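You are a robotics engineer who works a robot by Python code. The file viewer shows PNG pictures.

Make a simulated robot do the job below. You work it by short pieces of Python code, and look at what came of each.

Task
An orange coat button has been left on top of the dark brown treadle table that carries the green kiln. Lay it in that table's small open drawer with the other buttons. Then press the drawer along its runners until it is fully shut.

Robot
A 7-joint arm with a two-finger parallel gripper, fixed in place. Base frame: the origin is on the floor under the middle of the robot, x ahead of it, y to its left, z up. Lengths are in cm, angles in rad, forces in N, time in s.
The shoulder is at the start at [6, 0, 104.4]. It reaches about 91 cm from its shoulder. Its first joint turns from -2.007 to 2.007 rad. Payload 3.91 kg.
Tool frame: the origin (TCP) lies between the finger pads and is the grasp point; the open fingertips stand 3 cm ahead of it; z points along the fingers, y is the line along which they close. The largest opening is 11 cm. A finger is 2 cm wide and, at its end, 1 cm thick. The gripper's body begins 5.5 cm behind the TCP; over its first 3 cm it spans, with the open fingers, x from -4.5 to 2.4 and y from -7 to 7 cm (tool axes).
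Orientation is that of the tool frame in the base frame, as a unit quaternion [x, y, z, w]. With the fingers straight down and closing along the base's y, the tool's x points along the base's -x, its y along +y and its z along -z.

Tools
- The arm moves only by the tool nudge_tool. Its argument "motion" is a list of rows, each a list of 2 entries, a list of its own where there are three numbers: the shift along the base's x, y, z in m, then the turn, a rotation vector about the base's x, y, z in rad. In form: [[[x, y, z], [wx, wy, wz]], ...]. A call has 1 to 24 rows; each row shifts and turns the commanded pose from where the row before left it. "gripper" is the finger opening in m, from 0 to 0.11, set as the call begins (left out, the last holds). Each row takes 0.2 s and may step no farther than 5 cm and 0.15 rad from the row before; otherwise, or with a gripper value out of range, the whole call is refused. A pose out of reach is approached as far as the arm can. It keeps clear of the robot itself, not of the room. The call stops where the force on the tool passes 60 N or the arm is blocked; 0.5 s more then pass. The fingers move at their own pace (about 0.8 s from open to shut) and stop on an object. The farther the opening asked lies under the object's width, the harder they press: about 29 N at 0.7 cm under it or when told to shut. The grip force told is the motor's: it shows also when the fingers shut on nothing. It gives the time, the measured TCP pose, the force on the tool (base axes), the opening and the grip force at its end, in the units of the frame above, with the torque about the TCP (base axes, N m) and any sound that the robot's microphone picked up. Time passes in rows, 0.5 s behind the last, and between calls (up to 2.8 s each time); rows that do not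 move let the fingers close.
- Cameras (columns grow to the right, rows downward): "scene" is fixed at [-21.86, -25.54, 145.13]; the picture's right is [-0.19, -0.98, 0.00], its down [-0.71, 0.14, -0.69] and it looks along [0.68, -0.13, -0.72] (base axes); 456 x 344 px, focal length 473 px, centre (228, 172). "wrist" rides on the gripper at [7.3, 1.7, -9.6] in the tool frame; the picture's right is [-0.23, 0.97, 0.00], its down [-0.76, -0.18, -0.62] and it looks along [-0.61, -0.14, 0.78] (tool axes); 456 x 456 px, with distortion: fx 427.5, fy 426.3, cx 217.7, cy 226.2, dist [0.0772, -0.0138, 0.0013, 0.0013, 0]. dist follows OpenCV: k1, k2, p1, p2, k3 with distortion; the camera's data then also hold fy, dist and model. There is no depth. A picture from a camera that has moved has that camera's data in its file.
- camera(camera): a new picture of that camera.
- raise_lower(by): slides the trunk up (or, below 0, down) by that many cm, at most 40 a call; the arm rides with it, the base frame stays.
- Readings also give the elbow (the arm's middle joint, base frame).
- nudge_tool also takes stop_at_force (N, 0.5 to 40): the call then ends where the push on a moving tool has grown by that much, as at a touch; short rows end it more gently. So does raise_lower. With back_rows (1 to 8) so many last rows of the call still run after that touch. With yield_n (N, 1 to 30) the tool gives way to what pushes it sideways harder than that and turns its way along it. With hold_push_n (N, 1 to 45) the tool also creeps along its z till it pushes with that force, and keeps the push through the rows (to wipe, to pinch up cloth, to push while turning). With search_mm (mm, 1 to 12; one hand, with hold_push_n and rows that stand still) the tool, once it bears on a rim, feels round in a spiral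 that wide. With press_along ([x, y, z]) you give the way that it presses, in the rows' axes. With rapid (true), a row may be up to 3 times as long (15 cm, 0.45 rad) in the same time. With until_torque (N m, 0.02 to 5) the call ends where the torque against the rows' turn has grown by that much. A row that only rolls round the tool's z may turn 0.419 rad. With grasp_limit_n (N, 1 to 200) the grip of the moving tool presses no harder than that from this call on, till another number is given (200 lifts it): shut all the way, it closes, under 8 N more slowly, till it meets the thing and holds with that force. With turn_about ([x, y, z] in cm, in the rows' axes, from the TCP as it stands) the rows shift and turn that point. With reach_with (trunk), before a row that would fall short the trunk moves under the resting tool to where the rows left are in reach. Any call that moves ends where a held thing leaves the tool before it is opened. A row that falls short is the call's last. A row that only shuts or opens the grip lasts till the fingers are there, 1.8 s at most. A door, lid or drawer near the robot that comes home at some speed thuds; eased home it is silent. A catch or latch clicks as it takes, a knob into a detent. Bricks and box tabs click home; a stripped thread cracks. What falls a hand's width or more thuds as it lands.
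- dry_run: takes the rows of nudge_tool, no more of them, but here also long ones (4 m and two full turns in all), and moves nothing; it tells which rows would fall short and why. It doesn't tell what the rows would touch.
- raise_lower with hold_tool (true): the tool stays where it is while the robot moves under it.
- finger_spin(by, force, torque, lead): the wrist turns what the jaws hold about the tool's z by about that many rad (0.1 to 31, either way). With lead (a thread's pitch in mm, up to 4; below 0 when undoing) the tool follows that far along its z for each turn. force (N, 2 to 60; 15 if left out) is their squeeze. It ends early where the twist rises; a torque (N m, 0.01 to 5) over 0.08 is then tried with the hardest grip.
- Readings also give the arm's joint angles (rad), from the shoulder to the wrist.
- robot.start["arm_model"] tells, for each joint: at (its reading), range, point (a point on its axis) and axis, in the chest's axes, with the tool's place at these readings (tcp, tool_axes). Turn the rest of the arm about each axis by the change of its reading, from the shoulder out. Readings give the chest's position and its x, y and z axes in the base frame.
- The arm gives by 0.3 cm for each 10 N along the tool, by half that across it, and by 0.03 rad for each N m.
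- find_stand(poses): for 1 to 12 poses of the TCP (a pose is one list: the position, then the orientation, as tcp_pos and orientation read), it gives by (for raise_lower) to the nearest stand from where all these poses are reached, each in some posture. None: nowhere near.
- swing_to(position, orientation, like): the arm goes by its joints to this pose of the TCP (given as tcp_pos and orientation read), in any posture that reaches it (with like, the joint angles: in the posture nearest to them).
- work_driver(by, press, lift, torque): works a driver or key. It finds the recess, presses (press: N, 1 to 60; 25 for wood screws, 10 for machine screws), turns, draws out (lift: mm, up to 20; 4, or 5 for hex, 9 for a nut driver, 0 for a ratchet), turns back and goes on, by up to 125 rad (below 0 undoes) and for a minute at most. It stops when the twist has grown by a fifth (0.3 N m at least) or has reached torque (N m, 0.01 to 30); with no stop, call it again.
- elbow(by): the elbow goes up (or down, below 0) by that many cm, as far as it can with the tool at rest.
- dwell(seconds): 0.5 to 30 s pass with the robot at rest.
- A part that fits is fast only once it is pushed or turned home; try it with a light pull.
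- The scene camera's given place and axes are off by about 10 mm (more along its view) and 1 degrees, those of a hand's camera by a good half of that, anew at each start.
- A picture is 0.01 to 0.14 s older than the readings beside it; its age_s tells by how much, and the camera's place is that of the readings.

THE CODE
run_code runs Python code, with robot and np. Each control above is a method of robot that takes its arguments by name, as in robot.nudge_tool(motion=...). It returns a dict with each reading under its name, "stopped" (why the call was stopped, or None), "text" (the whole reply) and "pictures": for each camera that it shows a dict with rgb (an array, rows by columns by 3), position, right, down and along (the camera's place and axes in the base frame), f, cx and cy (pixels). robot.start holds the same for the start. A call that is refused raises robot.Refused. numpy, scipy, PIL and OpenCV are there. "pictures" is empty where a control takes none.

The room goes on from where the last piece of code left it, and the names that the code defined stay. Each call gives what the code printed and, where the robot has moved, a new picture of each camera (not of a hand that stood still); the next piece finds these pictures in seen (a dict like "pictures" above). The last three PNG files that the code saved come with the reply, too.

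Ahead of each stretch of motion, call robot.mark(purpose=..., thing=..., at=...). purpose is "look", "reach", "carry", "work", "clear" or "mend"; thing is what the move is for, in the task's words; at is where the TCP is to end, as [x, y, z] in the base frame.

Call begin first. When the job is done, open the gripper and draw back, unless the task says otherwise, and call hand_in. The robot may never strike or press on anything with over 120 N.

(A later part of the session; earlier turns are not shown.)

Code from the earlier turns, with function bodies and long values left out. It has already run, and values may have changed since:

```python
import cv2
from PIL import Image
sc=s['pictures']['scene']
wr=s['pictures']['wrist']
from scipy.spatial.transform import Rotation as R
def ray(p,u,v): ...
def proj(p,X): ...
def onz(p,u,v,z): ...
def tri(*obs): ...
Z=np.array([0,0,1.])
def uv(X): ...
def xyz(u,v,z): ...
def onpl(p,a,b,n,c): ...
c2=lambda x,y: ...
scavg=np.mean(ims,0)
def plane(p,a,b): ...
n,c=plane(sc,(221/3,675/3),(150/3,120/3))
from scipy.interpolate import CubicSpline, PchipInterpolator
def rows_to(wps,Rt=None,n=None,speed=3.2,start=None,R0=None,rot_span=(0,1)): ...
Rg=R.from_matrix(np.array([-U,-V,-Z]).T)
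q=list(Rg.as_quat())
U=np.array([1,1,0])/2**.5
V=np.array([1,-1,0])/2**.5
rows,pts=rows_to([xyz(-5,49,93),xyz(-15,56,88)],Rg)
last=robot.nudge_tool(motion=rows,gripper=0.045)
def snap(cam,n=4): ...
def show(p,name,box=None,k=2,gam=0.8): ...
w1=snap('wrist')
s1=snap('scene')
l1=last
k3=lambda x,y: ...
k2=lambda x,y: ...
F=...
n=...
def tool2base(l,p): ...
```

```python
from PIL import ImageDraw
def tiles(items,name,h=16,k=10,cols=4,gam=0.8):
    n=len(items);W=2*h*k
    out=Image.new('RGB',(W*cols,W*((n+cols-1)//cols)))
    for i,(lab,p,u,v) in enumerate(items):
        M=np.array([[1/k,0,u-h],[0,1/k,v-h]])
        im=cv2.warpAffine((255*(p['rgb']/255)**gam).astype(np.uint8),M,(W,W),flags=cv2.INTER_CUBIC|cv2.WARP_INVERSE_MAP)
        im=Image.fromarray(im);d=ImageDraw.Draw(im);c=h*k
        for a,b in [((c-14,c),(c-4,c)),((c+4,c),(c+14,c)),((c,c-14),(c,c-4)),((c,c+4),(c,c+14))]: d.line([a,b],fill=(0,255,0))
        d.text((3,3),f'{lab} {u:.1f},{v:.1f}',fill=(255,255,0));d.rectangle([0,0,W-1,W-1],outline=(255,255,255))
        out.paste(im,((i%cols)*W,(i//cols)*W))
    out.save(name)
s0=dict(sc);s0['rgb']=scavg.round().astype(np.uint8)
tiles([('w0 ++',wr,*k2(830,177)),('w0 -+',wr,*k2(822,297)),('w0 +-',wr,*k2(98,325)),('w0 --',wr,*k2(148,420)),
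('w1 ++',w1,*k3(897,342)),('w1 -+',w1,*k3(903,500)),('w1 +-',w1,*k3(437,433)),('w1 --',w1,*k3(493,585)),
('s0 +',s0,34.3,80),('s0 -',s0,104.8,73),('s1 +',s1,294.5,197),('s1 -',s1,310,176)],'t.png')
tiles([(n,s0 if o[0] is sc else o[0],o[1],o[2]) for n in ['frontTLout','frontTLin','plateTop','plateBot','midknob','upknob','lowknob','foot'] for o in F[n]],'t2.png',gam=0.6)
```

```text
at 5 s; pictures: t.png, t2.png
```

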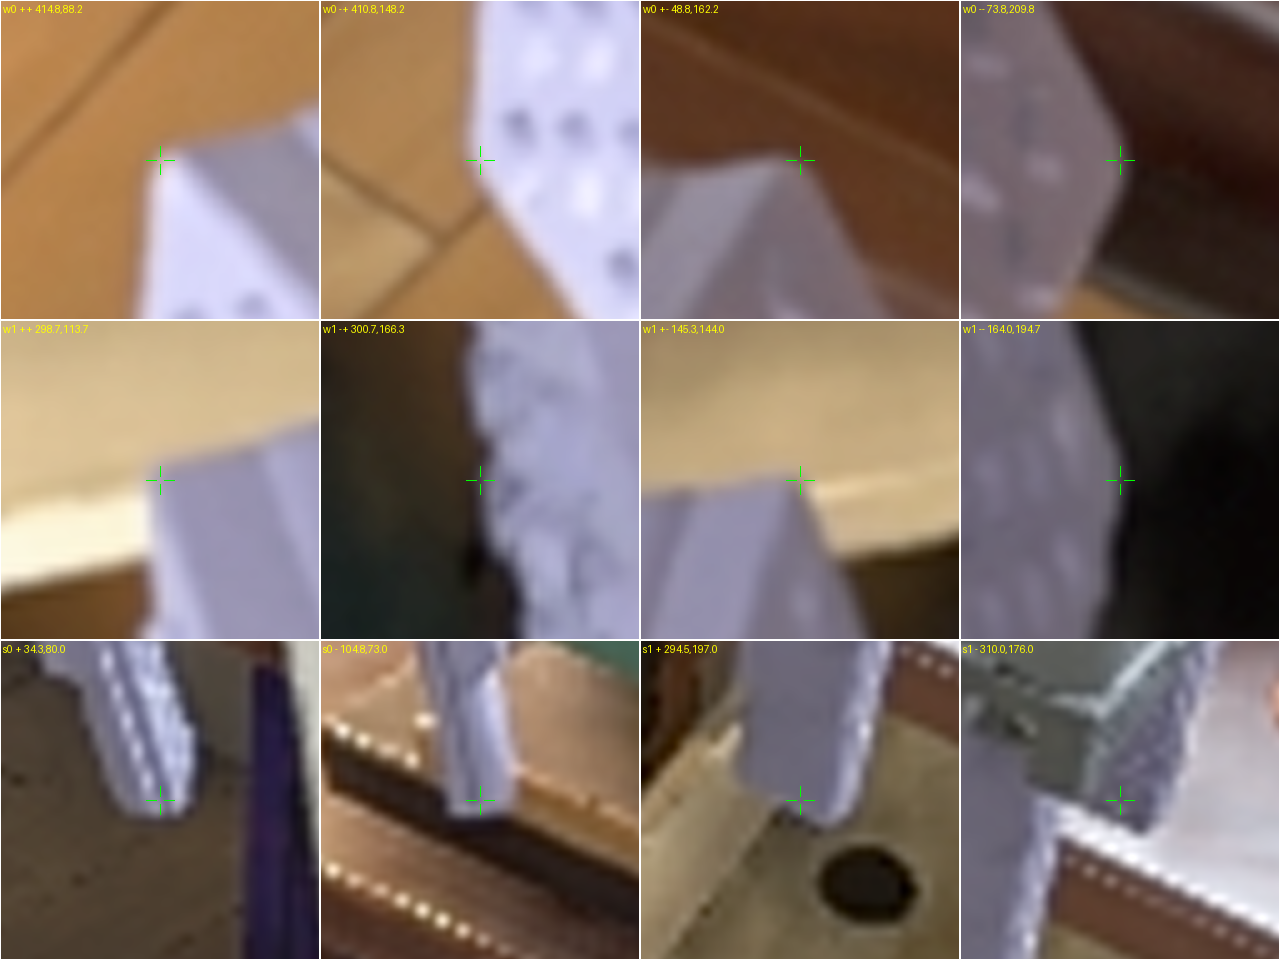

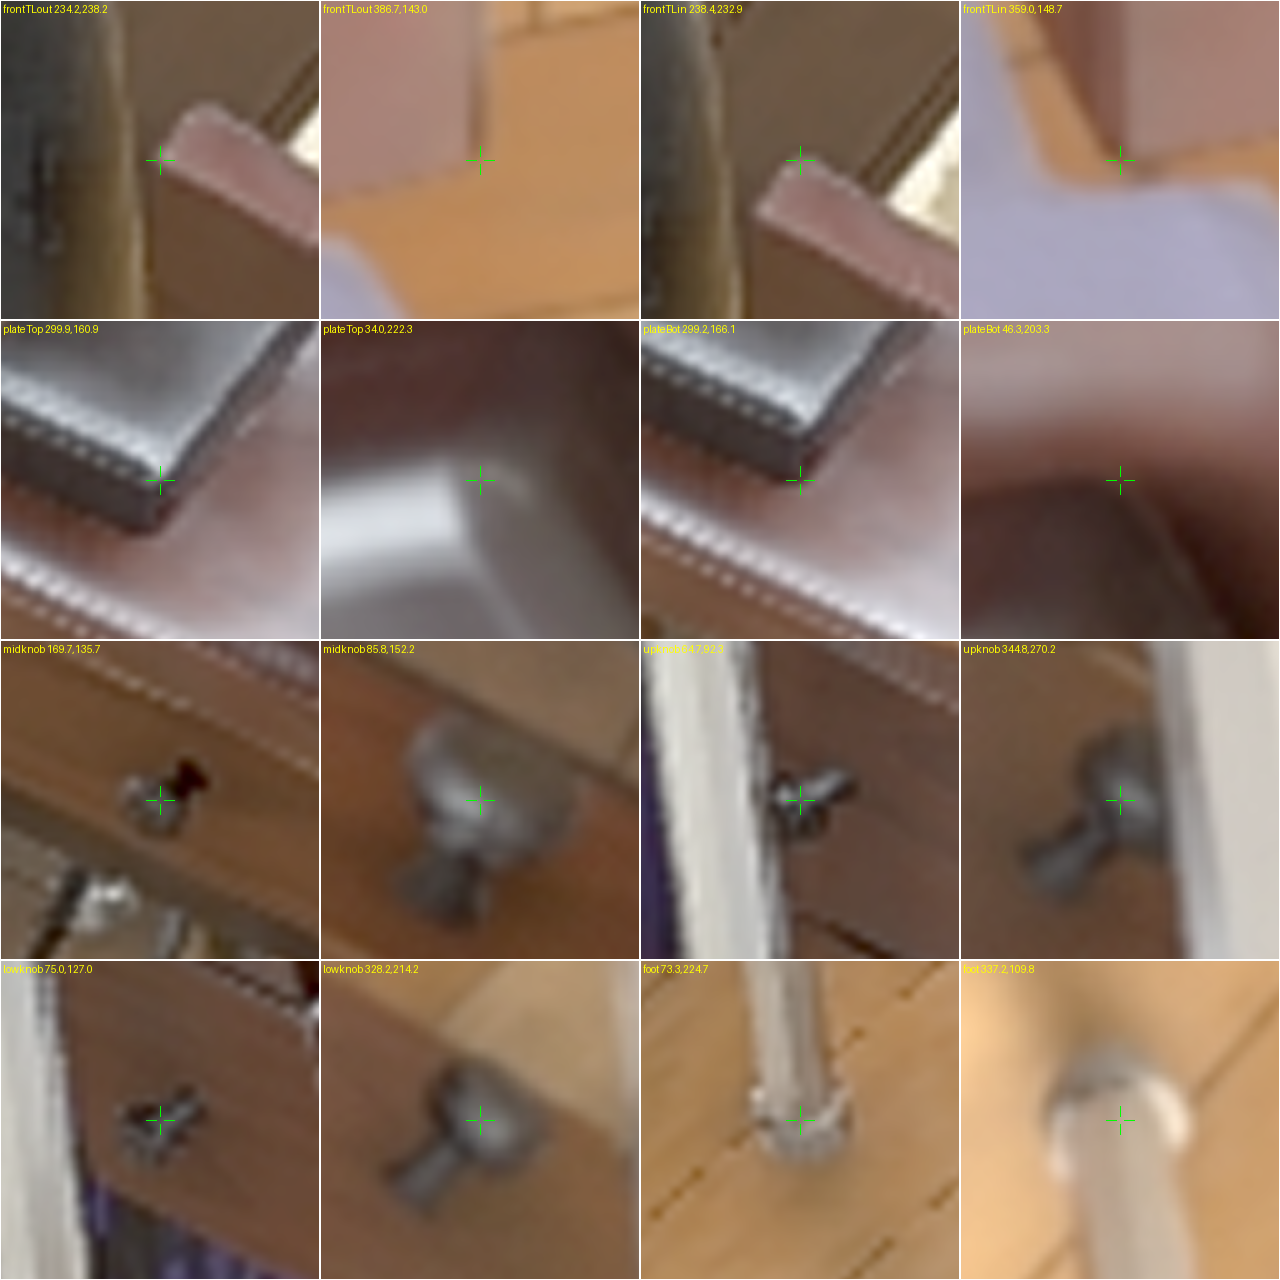

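```python
from scipy.optimize import least_squares
def corr(p,c):
    A=np.array([p['right'],p['down'],p['along']],float).T
    A=R.from_matrix(A).as_matrix()
    q=dict(p);q['position']=np.array(p['position'])+A@c[:3]
    B=A@R.from_rotvec(c[3:]).as_matrix();q['right'],q['down'],q['along']=B.T
    return q
F['midknob']=[(sc,169.0,136.2),(wr,87.0,150.8)]
F['upknob']=[(sc,64.6,93.2),(wr,346.0,269.3)]
F['lowknob']=[(sc,74.4,128.3),(wr,329.0,213.9)]
F['foot']=[(sc,73.3,224.0),(wr,337.2,110.3)]
F['plateBot']=[(sc,298.7,166.5),(w1,45.5,202.8)]
F['frontTLin']=[(sc,238.4,232.2),(w1,359,149.2)]
# fingertips: (pic, reading, sx, sy, extra y, u, v, sigma)
L0=robot.start
TIP=[(wr,L0,1,1,0,414.6,86.9,1.5),(wr,L0,-1,1,0,409.8,149.3,1.5),(wr,L0,1,-1,0,48.3,161.2,1.5),(wr,L0,-1,-1,0,74.6,209.3,1.5),
(w1,l1,1,1,0,297.4,112.3,1.5),(w1,l1,1,-1,0,145.2,143.2,1.5),(w1,l1,-1,-1,0,164.5,194.2,1.5),
(sc,L0,1,1,.5,33.7,81.6,.7),(sc,L0,1,-1,.5,104.8,74.6,.7),(sc,l1,1,1,1,297.7,200.2,.8),(sc,l1,-1,1,1,287.7,195.3,.8),(sc,l1,1,-1,0,312.7,179.6,.8)]
SAMEZ=[['brown','pink','teal','grey','black'],['frontTLout','frontTLin']]
SIG={'plateTop':2,'plateBot':1.5,'grey':1.5,'black':1.5}
def solve(extra=None,verbose=True):
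    names=list(F)
    x0=np.r_[np.zeros(12),1,0,3,np.concatenate([tri(*F[n])[0] for n in names])]
    def res(x,det=False):
        cs,cw=x[:6],x[6:12];a,d,zt=x[12:15];P=dict(zip(names,x[15:].reshape(-1,3)))
        cache={}
        def C(p):
            if id(p) not in cache: cache[id(p)]=corr(p,cw if 'dist' in p else cs)
            return cache[id(p)]
        r=[cs/np.array([1,1,1.6,.017,.017,.017]),cw/np.array([.55,.55,.9,.01,.01,.01]),[(a-1)/.1,d/.08,(zt-3)/.1]]
        for n in names:
            for p,u,v in F[n]:
                e=proj(C(p),P[n])-[u,v];r.append(e/(SIG.get(n,1)*(1.0 if 'dist' in p else .5)))
                if det: print(n,e,end=' | ')
        for p,l,sx,sy,ey,u,v,sg in TIP:
            e=proj(C(p),tool2base(l,[sx*a,sy*(l['gripper_width']/2+d+ey),zt]))-[u,v];r.append(e/sg)
            if det: print('tip',e,end=' | ')
        for g in SAMEZ:
            z=np.array([P[n][2] for n in g]);r.append((z-z.mean())/.08)
        r.append([(P['foot'][2]-1.5)/1.0]);r.append((P['upknob']-P['lowknob'])[:2]/.2)
        if extra: r.append(extra(P))
        return np.concatenate(r)
    o=least_squares(res,x0);x=o.x
    sd=np.sqrt(np.diag(np.linalg.inv(o.jac.T@o.jac)))
    if verbose:
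        res(x,True);print();print('cost',o.cost,len(o.fun)-len(x));print(x[:6],x[6:12],x[12:15]);print(sd[:15])
        for i,n in enumerate(names): print(n,uv(x[15+3*i:18+3*i]),sd[15+3*i:18+3*i])
    return x[:6],x[6:12],dict(zip(names,x[15:].reshape(-1,3)))
cs,cw,P=solve()
S=corr(sc,cs);zt=P['plateBot'][2]
for n,a in [('FL',k3(103,163)),('FR',c2(783,430)),('BR',k3(1262,270)),('btn',c2(671,224))]: print(n,uv(onz(S,*a,zt+(0.3 if n=='btn' else 0))))
for z in (zt+3,zt+4.5): print('kiln',uv(onz(S,300,129.5,z)))
```

```text
brown [ 0.254 -0.042] | brown [0.288 0.225] | pink [0.057 0.021] | pink [0.033 0.064] | teal [-0.143 -0.001] | teal [-0.127 -0.126] | grey [-0.204  0.221] | grey [-0.327  0.048] | black [-0.082  0.245] | black [-0.263  0.178] | frontTLout [-0.036  0.013] | frontTLout [-0.042 -0.037] | frontTLin [0.123 0.108] | frontTLin [0.037 0.23 ] | plateTop [-0.045 -0.481] | plateTop [ 0.216 -0.475] | plateBot [0.046 0.208] | plateBot [-0.081  0.23 ] | midknob [-0.066  0.081] | midknob [-0.109  0.142] | upknob [-0.071  0.147] | upknob [0.112 0.254] | lowknob [-0.125 -0.039] | lowknob [-0.557 -0.025] | foot [ 0.148 -0.216] | foot [ 0.381 -0.525] | tip [ 0.28  -0.075] | tip [ 0.402 -0.7  ] | tip [0.527 0.056] | tip [0.658 0.444] | tip [-1.099  0.124] | tip [-0.031 -0.253] | tip [-0.56   0.028] | tip [-0.102 -0.05 ] | tip [ 0.169 -0.017] | tip [-0.018 -0.295] | tip [-0.235 -0.445] | tip [0.179 0.192] | 
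cost 5.582502129587846 47
[ 0.504  0.009 -0.579  0.005  0.017 -0.005] [-0.279  0.21   0.88  -0.001  0.002 -0.014] [0.982 0.07  2.992]
[0.433 0.476 0.233 0.006 0.005 0.002 0.083 0.099 0.13  0.006 0.005 0.003
 0.02  0.033 0.099]
brown [-10.521  59.375  61.927] [0.146 0.138 0.369]
pink [-15.334  65.016  61.937] [0.148 0.172 0.375]
teal [-15.12   59.35   61.941] [0.126 0.141 0.369]
grey [-15.366  70.619  61.942] [0.193 0.22  0.379]
black [-10.518  70.788  61.941] [0.221 0.206 0.378]
frontTLout [-6.94  47.55  72.968] [0.097 0.096 0.204]
frontTLin [-6.855 49.174 72.959] [0.099 0.094 0.205]
plateTop [-9.288 68.147 78.067] [0.601 0.141 0.635]
plateBot [-9.319 68.055 76.341] [0.455 0.126 0.525]
midknob [23.558 65.765 69.66 ] [0.269 0.161 0.314]
upknob [59.762 65.497 67.027] [0.937 0.335 0.775]
lowknob [59.816 65.444 54.541] [0.926 0.362 0.922]
foot [74.404 63.208  0.973] [0.905 0.61  0.904]
FL [68.045 65.396 76.341]
FR [-21.877  65.375  76.341]
BR [-21.592 108.9    76.341]
btn [-14.998  71.542  76.641]
kiln [-5.39  75.296 79.341]
kiln [-6.042 73.647 80.841]
at 5 s; pictures: none, as the robot has not moved
```

```python
robot.mark(purpose="reach",thing="orange coat button",at=list(map(float,xyz(-15,71.5,79.4))))
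rows,pts=rows_to([xyz(-15,66,85.5),xyz(-15,71.5,82.3)],Rg,n=9)
print(robot.dry_run(motion=rows)['text'])
last=robot.nudge_tool(motion=rows)
print(last['text'],uv(np.array(last['tcp_pos'])))
w2=snap('wrist');s2=snap('scene');l2=last
show(w2,'w.png',k=3);show(s2,'s.png',(260,60,420,220),k=6)
```

```text
every row is in reach
time: 7.0
tcp_pos: [40.12, -61.2, 82.32]
orientation: [-0.383, 0.924, -0.001, 0.0]
contact_force: [0.1, -0.5, 0.4]
torque: [0.01, 0.03, -0.02]
gripper_width: 4.51
grasp_force: 0.1
joint angles: [1.073, 1.393, 0.051, 0.45, -0.054, 1.297, -1.834]
elbow: [24.87, -34.25, 107.54]
joints allow a turn about the tool's z of: [5.061, -1.222]
trunk travel left (down, up): [-62.9, 36.1]
chest position: [0.02, -0.0, 104.4]
chest axes: [[1.0, 0.0002, -0.0003], [-0.0002, 1.0, 0.0002], [0.0003, -0.0002, 1.0]] [-14.906  71.644  82.32 ]
at 7 s; pictures: scene, wrist, w.png, s.png
```

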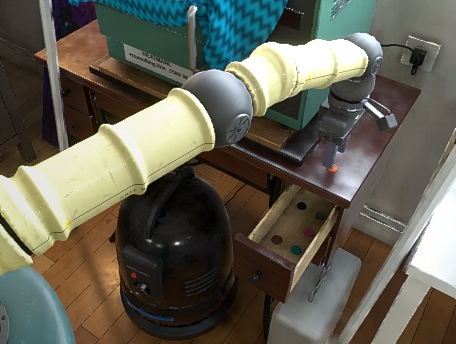

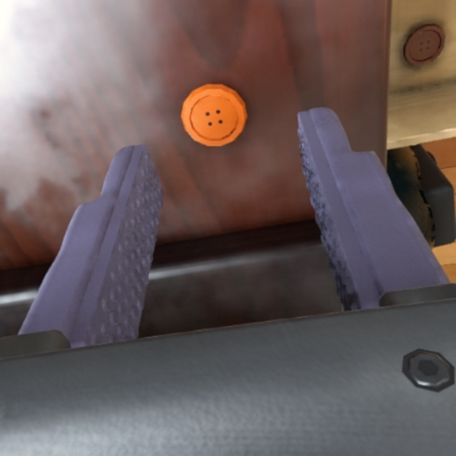

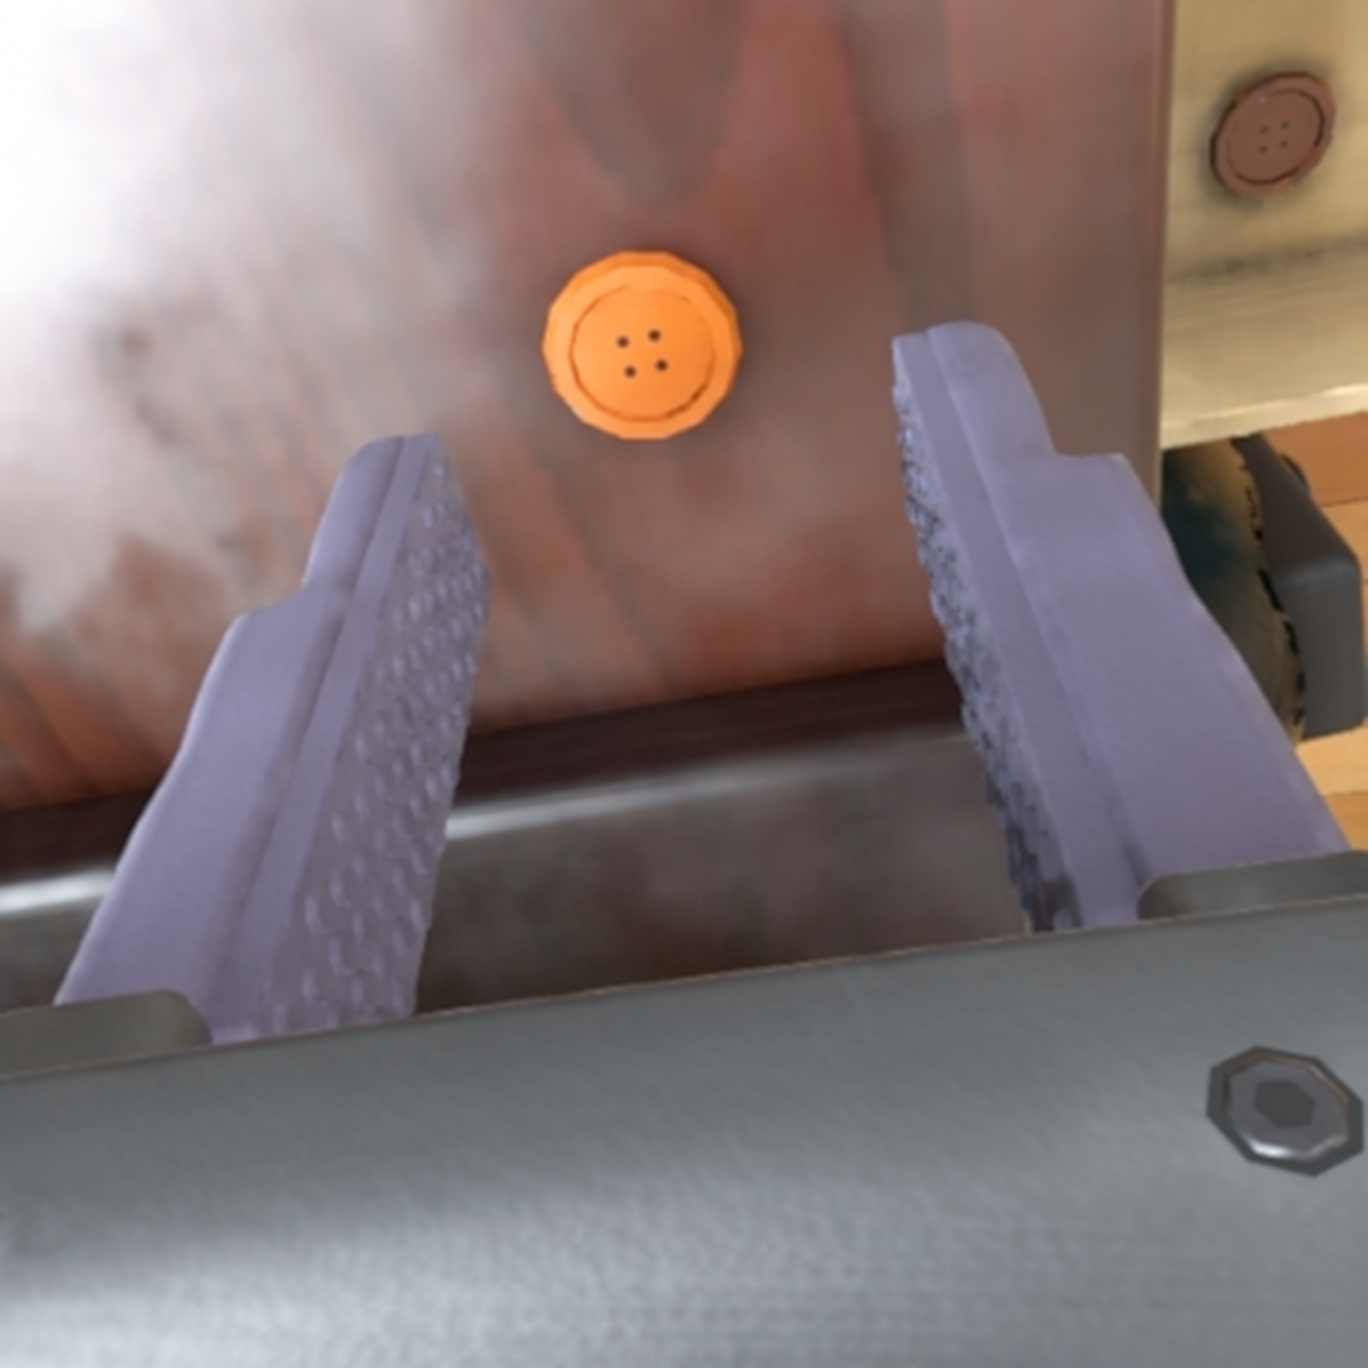

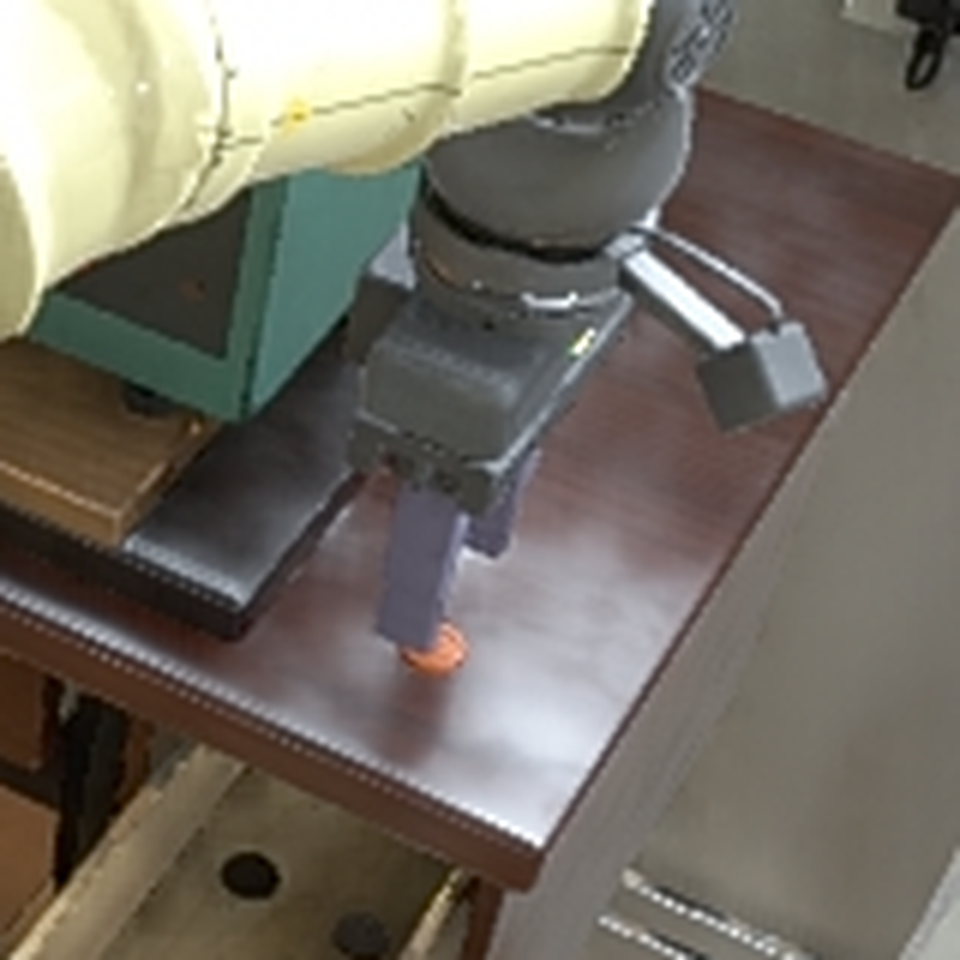

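```python
F['brown'].append((w2,*k3(1275,137)))
F['btn']=[(sc,*c2(671,222)),(w2,*k3(642,353.5))]
k6=lambda x,y:(260+(x+.5)/6-.5,60+(y+.5)/6-.5)
TIP+= [(sc,l2,1,1,1,*k6(428,654),.8),(sc,l2,-1,1,1,*k6(377,630),.8),(sc,l2,1,-1,0,*k6(500,560),.8)]
cs,cw,P=solve()
S=corr(sc,cs);W1=corr(w1,cw);W2=corr(w2,cw)
zb=P['btn'][2]
for a in [(543,348),(742,345),(640,250),(640,440)]: print(uv(onz(W2,*k3(*a),zb-.15)))
# table front edge from two wrist views
n,c=plane(W1,k3(5,128),k3(252,595))
for a in [(1165,30),(1153,420)]: print('edge',uv(onpl(W2,*k3(*a),n,c)))
for a in [(10,810),(480,733),(940,657)]: print('plate foot',uv(onz(W2,*k3(*a),zb-.35)))
```

```text
brown [ 0.279 -0.056] | brown [0.498 0.073] | brown [-0.132  0.081] | pink [ 0.05  -0.037] | pink [0.07  0.008] | teal [-0.145 -0.067] | teal [-0.078 -0.179] | grey [-0.216  0.17 ] | grey [-0.299 -0.009] | black [-0.075  0.205] | black [-0.226  0.143] | frontTLout [-0.044  0.001] | frontTLout [-0.041 -0.055] | frontTLin [0.114 0.097] | frontTLin [0.038 0.211] | plateTop [-0.045 -0.475] | plateTop [ 0.214 -0.468] | plateBot [0.045 0.204] | plateBot [-0.079  0.225] | midknob [-0.089  0.11 ] | midknob [-0.148  0.192] | upknob [-0.079  0.154] | upknob [0.109 0.264] | lowknob [-0.131 -0.039] | lowknob [-0.585 -0.021] | foot [ 0.133 -0.222] | foot [ 0.34  -0.534] | btn [0.368 0.423] | btn [0.013 0.396] | tip [ 0.319 -0.271] | tip [ 0.495 -0.917] | tip [0.413 0.109] | tip [0.526 0.472] | tip [-1.337  0.057] | tip [ 0.094 -0.304] | tip [-0.451 -0.041] | tip [-0.053 -0.051] | tip [ 0.084 -0.03 ] | tip [-0.019 -0.378] | tip [-0.193 -0.508] | tip [0.107 0.174] | tip [-0.004  0.084] | tip [-0.527  0.075] | tip [-0.186 -0.604] | 
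cost 7.016755133751108 56
[ 0.48  -0.082 -0.603  0.004  0.017 -0.005] [-0.276  0.223  0.919 -0.     0.001 -0.014] [0.979 0.059 2.992]
[0.354 0.388 0.189 0.004 0.004 0.002 0.067 0.086 0.124 0.004 0.004 0.003
 0.02  0.031 0.099]
brown [-10.551  59.346  61.929] [0.099 0.096 0.185]
pink [-15.353  64.997  61.931] [0.125 0.119 0.211]
teal [-15.136  59.336  61.934] [0.114 0.106 0.208]
grey [-15.389  70.594  61.937] [0.161 0.151 0.213]
black [-10.545  70.762  61.936] [0.181 0.151 0.213]
frontTLout [-6.936 47.552 72.937] [0.094 0.088 0.177]
frontTLin [-6.852 49.177 72.929] [0.097 0.086 0.178]
plateTop [-9.312 68.117 78.072] [0.596 0.13  0.629]
plateBot [-9.341 68.028 76.343] [0.449 0.11  0.512]
midknob [23.545 65.748 69.621] [0.225 0.147 0.3  ]
upknob [59.703 65.461 67.011] [0.874 0.286 0.756]
lowknob [59.76  65.405 54.52 ] [0.863 0.308 0.898]
foot [74.317 63.126  0.952] [0.772 0.507 0.888]
btn [-14.986  71.931  76.245] [0.086 0.054 0.21 ]
[-15.271  73.145  76.095]
[-14.777  70.697  76.095]
[-16.211  71.679  76.095]
[-13.764  72.24   76.095]
edge [-17.258  65.771  76.178]
edge [-12.674  65.766  76.21 ]
plate foot [-9.16  84.    75.895]
plate foot [-9.134 75.923 75.895]
plate foot [-9.141 68.666 75.895]
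at 7 s; pictures: none, as the robot has not moved
```

```python
robot.mark(purpose="reach",thing="orange coat button",at=list(map(float,xyz(-15,71.92,79.05))))
rows,pts=rows_to([xyz(-15,71.9,79.55)],Rg,n=6)
rows+=[[[0,0,-0.001],[0,0,0]]]*10
print(robot.dry_run(motion=rows)['text'])
last=robot.nudge_tool(motion=rows,stop_at_force=2.0)
print(last['text'],uv(np.array(last['tcp_pos'])))
w3=snap('wrist');l3=last
show(w3,'w.png',(100,60,360,260),k=5)
```

```text
every row is in reach
time: 10.2
tcp_pos: [39.99, -61.45, 79.0]
orientation: [-0.383, 0.924, -0.001, 0.0]
contact_force: [-0.6, -0.7, 1.3]
torque: [0.02, 0.02, 0.03]
gripper_width: 4.5
grasp_force: 0.0
joint angles: [1.07, 1.503, 0.051, 0.305, -0.056, 1.33, -1.838]
elbow: [24.93, -33.85, 102.98]
joints allow a turn about the tool's z of: [4.887, -1.222]
trunk travel left (down, up): [-62.9, 36.1]
chest position: [0.01, 0.01, 104.4]
chest axes: [[1.0, 0.0002, -0.0001], [-0.0002, 1.0, 0.0001], [0.0001, -0.0001, 1.0]]
stopped in row 13: the force on the tool changed by as much as was asked; the commanded pose now lies on the row's line, as far along as the tool got [-15.175  71.729  79.   ]
at 10 s; pictures: scene, wrist, w.png
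```

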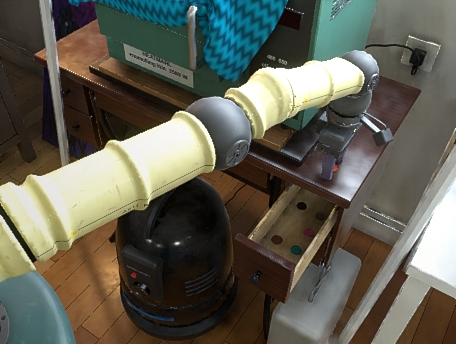

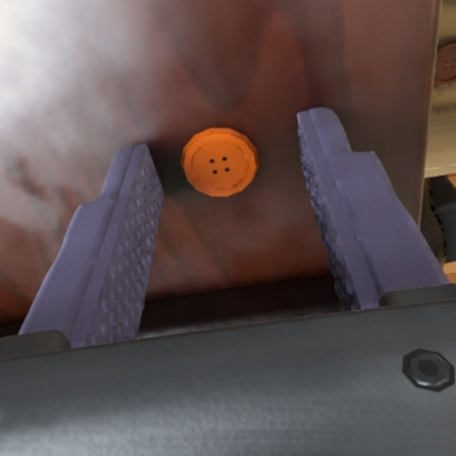

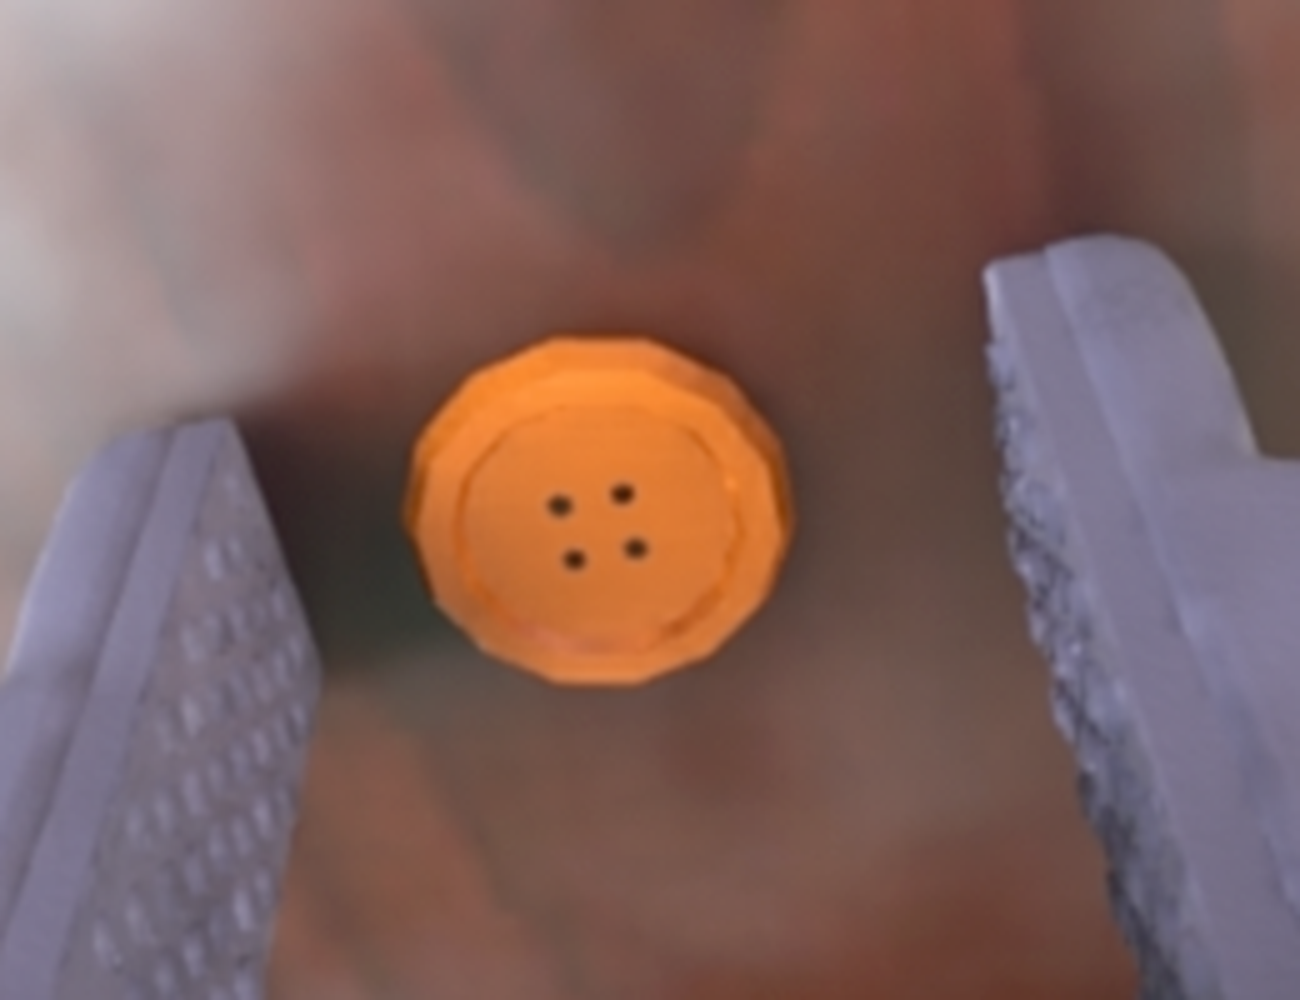

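```python
still=[[0,0,0],[0,0,0]]
last=robot.nudge_tool(motion=[still]*2,gripper=0.0,grasp_limit_n=12)
print(last['text'],uv(np.array(last['tcp_pos'])))
w4=snap('wrist');l4=last
show(w4,'w.png',(100,60,360,260),k=5)
F['btn'].append((w3,100+598/5-.4,60+527/5-.4))
cs,cw,P=solve(verbose=False)
S=corr(sc,cs);W1=corr(w1,cw);W2=corr(w2,cw)
for n in P: print(n,uv(P[n]))
zf=P['brown'][2]
for n,a in [('purple',(790,156)),('white edge',(753,6)),('floor L front',(947,229)),('floor L back',(235,385)),('floor front R',(933,5))]: print(n,uv(onz(W1,*k3(*a),zf-(.3 if 'floor' in n else 0))))
uL=uv(onz(W1,*k3(947,229),zf-.3))[0]
print('L side top',uv(onpl(W1,*k3(880,345),U,uL)),uv(onpl(W1,*k3(500,422),U,uL)))
zs=uv(onpl(W1,*k3(880,345),U,uL))[2]
print('R side in wrist',uv(onz(W1,*k3(62,17),zs)),uv(onz(W1,*k3(150,0),zs)))
for n,a in [('R top front in',(452,812)),('R top front out',(450,868)),('R top back',(698,452)),('L top front',(170,648))]: print(n,uv(onz(S,*c2(*a),zs)))
zt=P['frontTLout'][2]
for n,a in [('TR out',(432,842)),('TR in',(452,803))]: print(n,uv(onz(S,*c2(*a),zt)))
vf=uv(P['frontTLout'])[1]
print('BR',uv(onpl(S,*c2(388,1040),V,vf)));kb=uv(onpl(S,*c2(236,858),V,vf));print('knob base',kb,'head',uv(onpl(S,*c2(207,895),U,kb[0])), uv(onz(S,*c2(207,895),kb[2])))
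print('knob in wrist',uv(onz(W1,*k3(1222,10),kb[2])))
for n,a in [('FL',k3(103,163)),('FR',c2(783,430)),('BR',k3(1262,270))]: print(n,uv(onz(S,*a,76)))
```

```text
time: 12.0
tcp_pos: [39.99, -61.43, 78.99]
orientation: [-0.383, 0.924, 0.0, 0.0]
contact_force: [-1.0, -0.4, 0.8]
mean force: [-0.04, -0.16, 0.95]
torque: [0.01, 0.0, -0.02]
gripper_width: 2.32
grasp_force: 10.5
joint angles: [1.07, 1.51, 0.051, 0.293, -0.056, 1.339, -1.84]
elbow: [24.98, -34.29, 102.79]
joints allow a turn about the tool's z of: [4.887, -1.222]
trunk travel left (down, up): [-62.9, 36.1]
chest position: [0.01, 0.02, 104.4]
chest axes: [[1.0, 0.0002, -0.0001], [-0.0002, 1.0, 0.0], [0.0001, 0.0, 1.0]] [-15.16   71.715  78.99 ]
brown [-10.554  59.36   61.918]
pink [-15.358  65.016  61.919]
teal [-15.141  59.352  61.922]
grey [-15.395  70.617  61.925]
black [-10.55   70.786  61.924]
frontTLout [-6.934 47.561 72.924]
frontTLin [-6.851 49.185 72.916]
plateTop [-9.313 68.125 78.072]
plateBot [-9.342 68.039 76.34 ]
midknob [23.523 65.748 69.635]
upknob [59.64  65.45  67.037]
lowknob [59.694 65.398 54.552]
foot [74.23  63.147  0.99 ]
btn [-14.981  71.959  76.215]
purple [-10.507  53.824  61.918]
white edge [-14.137  54.183  61.918]
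floor L front [-7.557 49.949 61.618]
floor L back [-7.506 70.891 61.618]
floor front R [-13.089  49.905  61.618]
L side top [-7.557 52.525 67.693] [-7.557 62.08  67.596]
R side in wrist [-18.135  68.021  67.693] [-18.063  66.143  67.693]
R top front in [-18.08   52.15   67.693]
R top front out [-19.004  50.281  67.693]
R top back [-18.27   70.5    67.693]
L top front [-7.174 52.501 67.693]
TR out [-19.153  47.562  72.924]
TR in [-19.004  49.1    72.924]
BR [-19.067  47.561  60.885]
knob base [-12.845  47.561  66.315] head [-12.845  45.745  66.552] [-12.781  45.875  66.315]
knob in wrist [-12.697  44.692  66.315]
FL [68.417 65.667 76.   ]
FR [-21.84   65.669  76.   ]
BR [-21.589 109.377  76.   ]
at 12 s; pictures: scene, wrist, w.png
```

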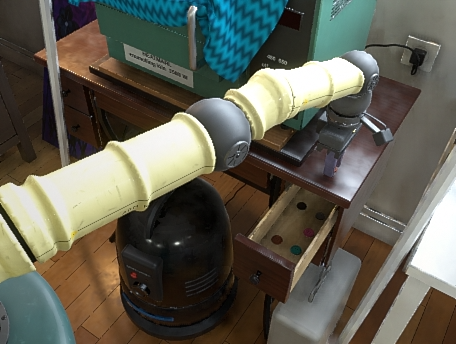

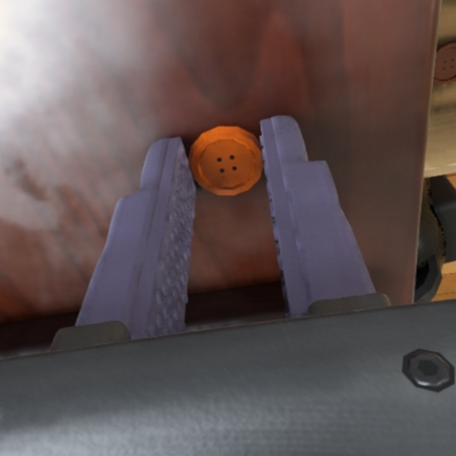

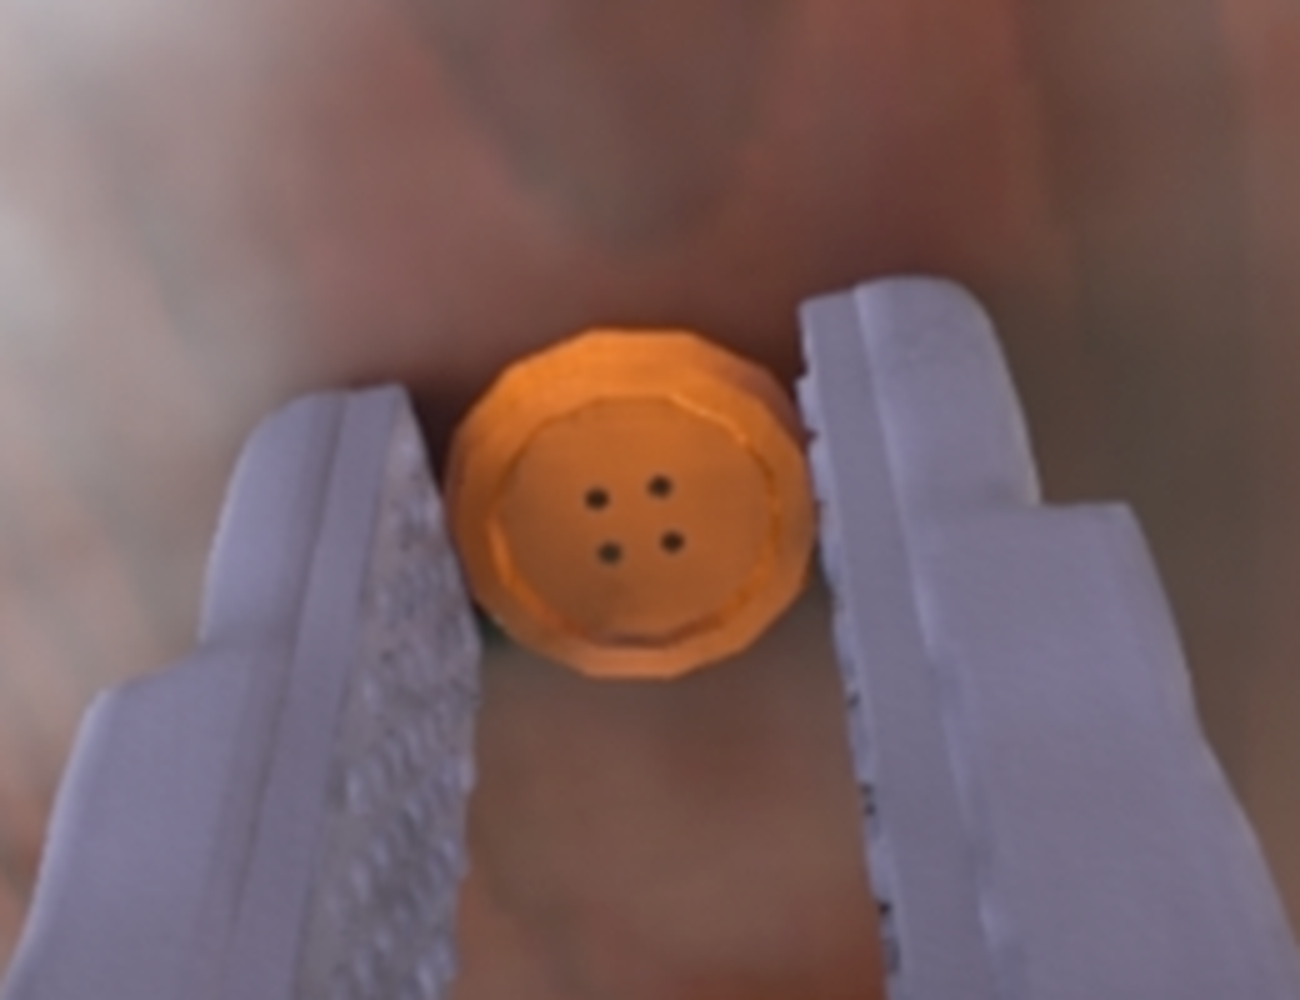

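```python
def intool(p,l):
    Rl=R.from_quat(l['orientation']).inv();q=dict(p)
    q['position']=Rl.apply(p['position']-np.array(l['tcp_pos']))
    for k in ('right','down','along'): q[k]=Rl.apply(p[k])
    return q
k7=lambda x,y:((x+.5)/7-.5,(y+.5)/7-.5);k9=lambda x,y:(270+(x+.5)/9-.5,130+(y+.5)/9-.5)
T0=intool(S,L0);T1=intool(S,l1)
print(tri((T0,*k7(150,290)),(T1,*k9(330,420))))
for a in [(150,290),(648,245),(640,175),(622,30),(103,90)]: print(onpl(T0,*k7(*a),np.array([1.,0,0]),2.4))
for a in [(330,420),(345,335),(385,225)]: print(onpl(T1,*k9(*a),np.array([1.,0,0]),2.4))
rows,pts=rows_to([xyz(-15.1,71.2,81.3),xyz(-14,64,82.3),xyz(-13,57.5,78),xyz(-12.8,56.2,69.5)],Rg,n=16)
print(np.array([uv(p) for p in pts]));print(robot.dry_run(motion=rows)['text'])
```

```text
(array([ 2.382,  5.555, -5.626]), [0.0, 0.0])
[ 2.4    5.552 -5.633]
[ 2.4   -5.446 -5.699]
[ 2.4   -5.591 -7.444]
[  2.4    -5.846 -10.886]
[  2.4     5.16  -10.418]
[ 2.4    5.611 -5.691]
[ 2.4    5.736 -7.841]
[ 2.4    4.904 -9.7  ]
[[-15.16   71.715  78.99 ]
 [-15.155  71.654  79.76 ]
 [-15.126  71.417  80.886]
 [-15.06   70.903  81.476]
 [-14.865  69.586  81.837]
 [-14.539  67.474  82.121]
 [-14.163  65.053  82.28 ]
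 [-13.835  62.928  82.156]
 [-13.487  60.665  81.185]
 [-13.181  58.675  79.658]
 [-13.003  57.517  78.046]
 [-12.926  57.017  76.442]
 [-12.868  56.64   74.705]
 [-12.83   56.393  72.995]
 [-12.809  56.26   71.466]
 [-12.801  56.209  70.259]
 [-12.8    56.2    69.5  ]]
every row is in reach
at 12 s; pictures: scene, wrist
```

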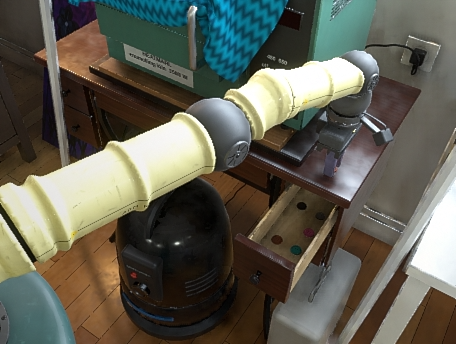

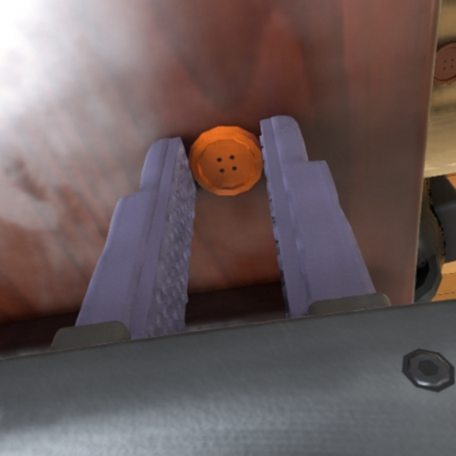

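```python
robot.mark(purpose="carry",thing="orange coat button",at=list(map(float,xyz(-12.8,56.1,64.7))))
last=robot.nudge_tool(motion=rows)
print(last['text'],uv(np.array(last['tcp_pos'])))
w5=snap('wrist');s5=snap('scene');l5=last
show(w5,'w.png',k=3);show(s5,'s.png',(220,130,380,310),k=6)
```

```text
time: 15.6
tcp_pos: [30.73, -48.88, 69.45]
orientation: [-0.383, 0.924, 0.0, 0.0]
contact_force: [0.2, 0.0, 0.1]
torque: [-0.04, -0.04, 0.0]
gripper_width: 2.31
grasp_force: 11.0
joint angles: [1.126, 1.171, 0.042, 1.501, -0.093, 0.468, -1.812]
elbow: [21.98, -33.41, 116.11]
joints allow a turn about the tool's z of: [5.76, -1.92]
trunk travel left (down, up): [-62.9, 36.1]
chest position: [0.02, 0.01, 104.4]
chest axes: [[1.0, 0.0002, -0.0002], [-0.0002, 1.0, 0.0001], [0.0002, -0.0001, 1.0]] [-12.834  56.293  69.45 ]
at 16 s; pictures: scene, wrist, w.png, s.png
```

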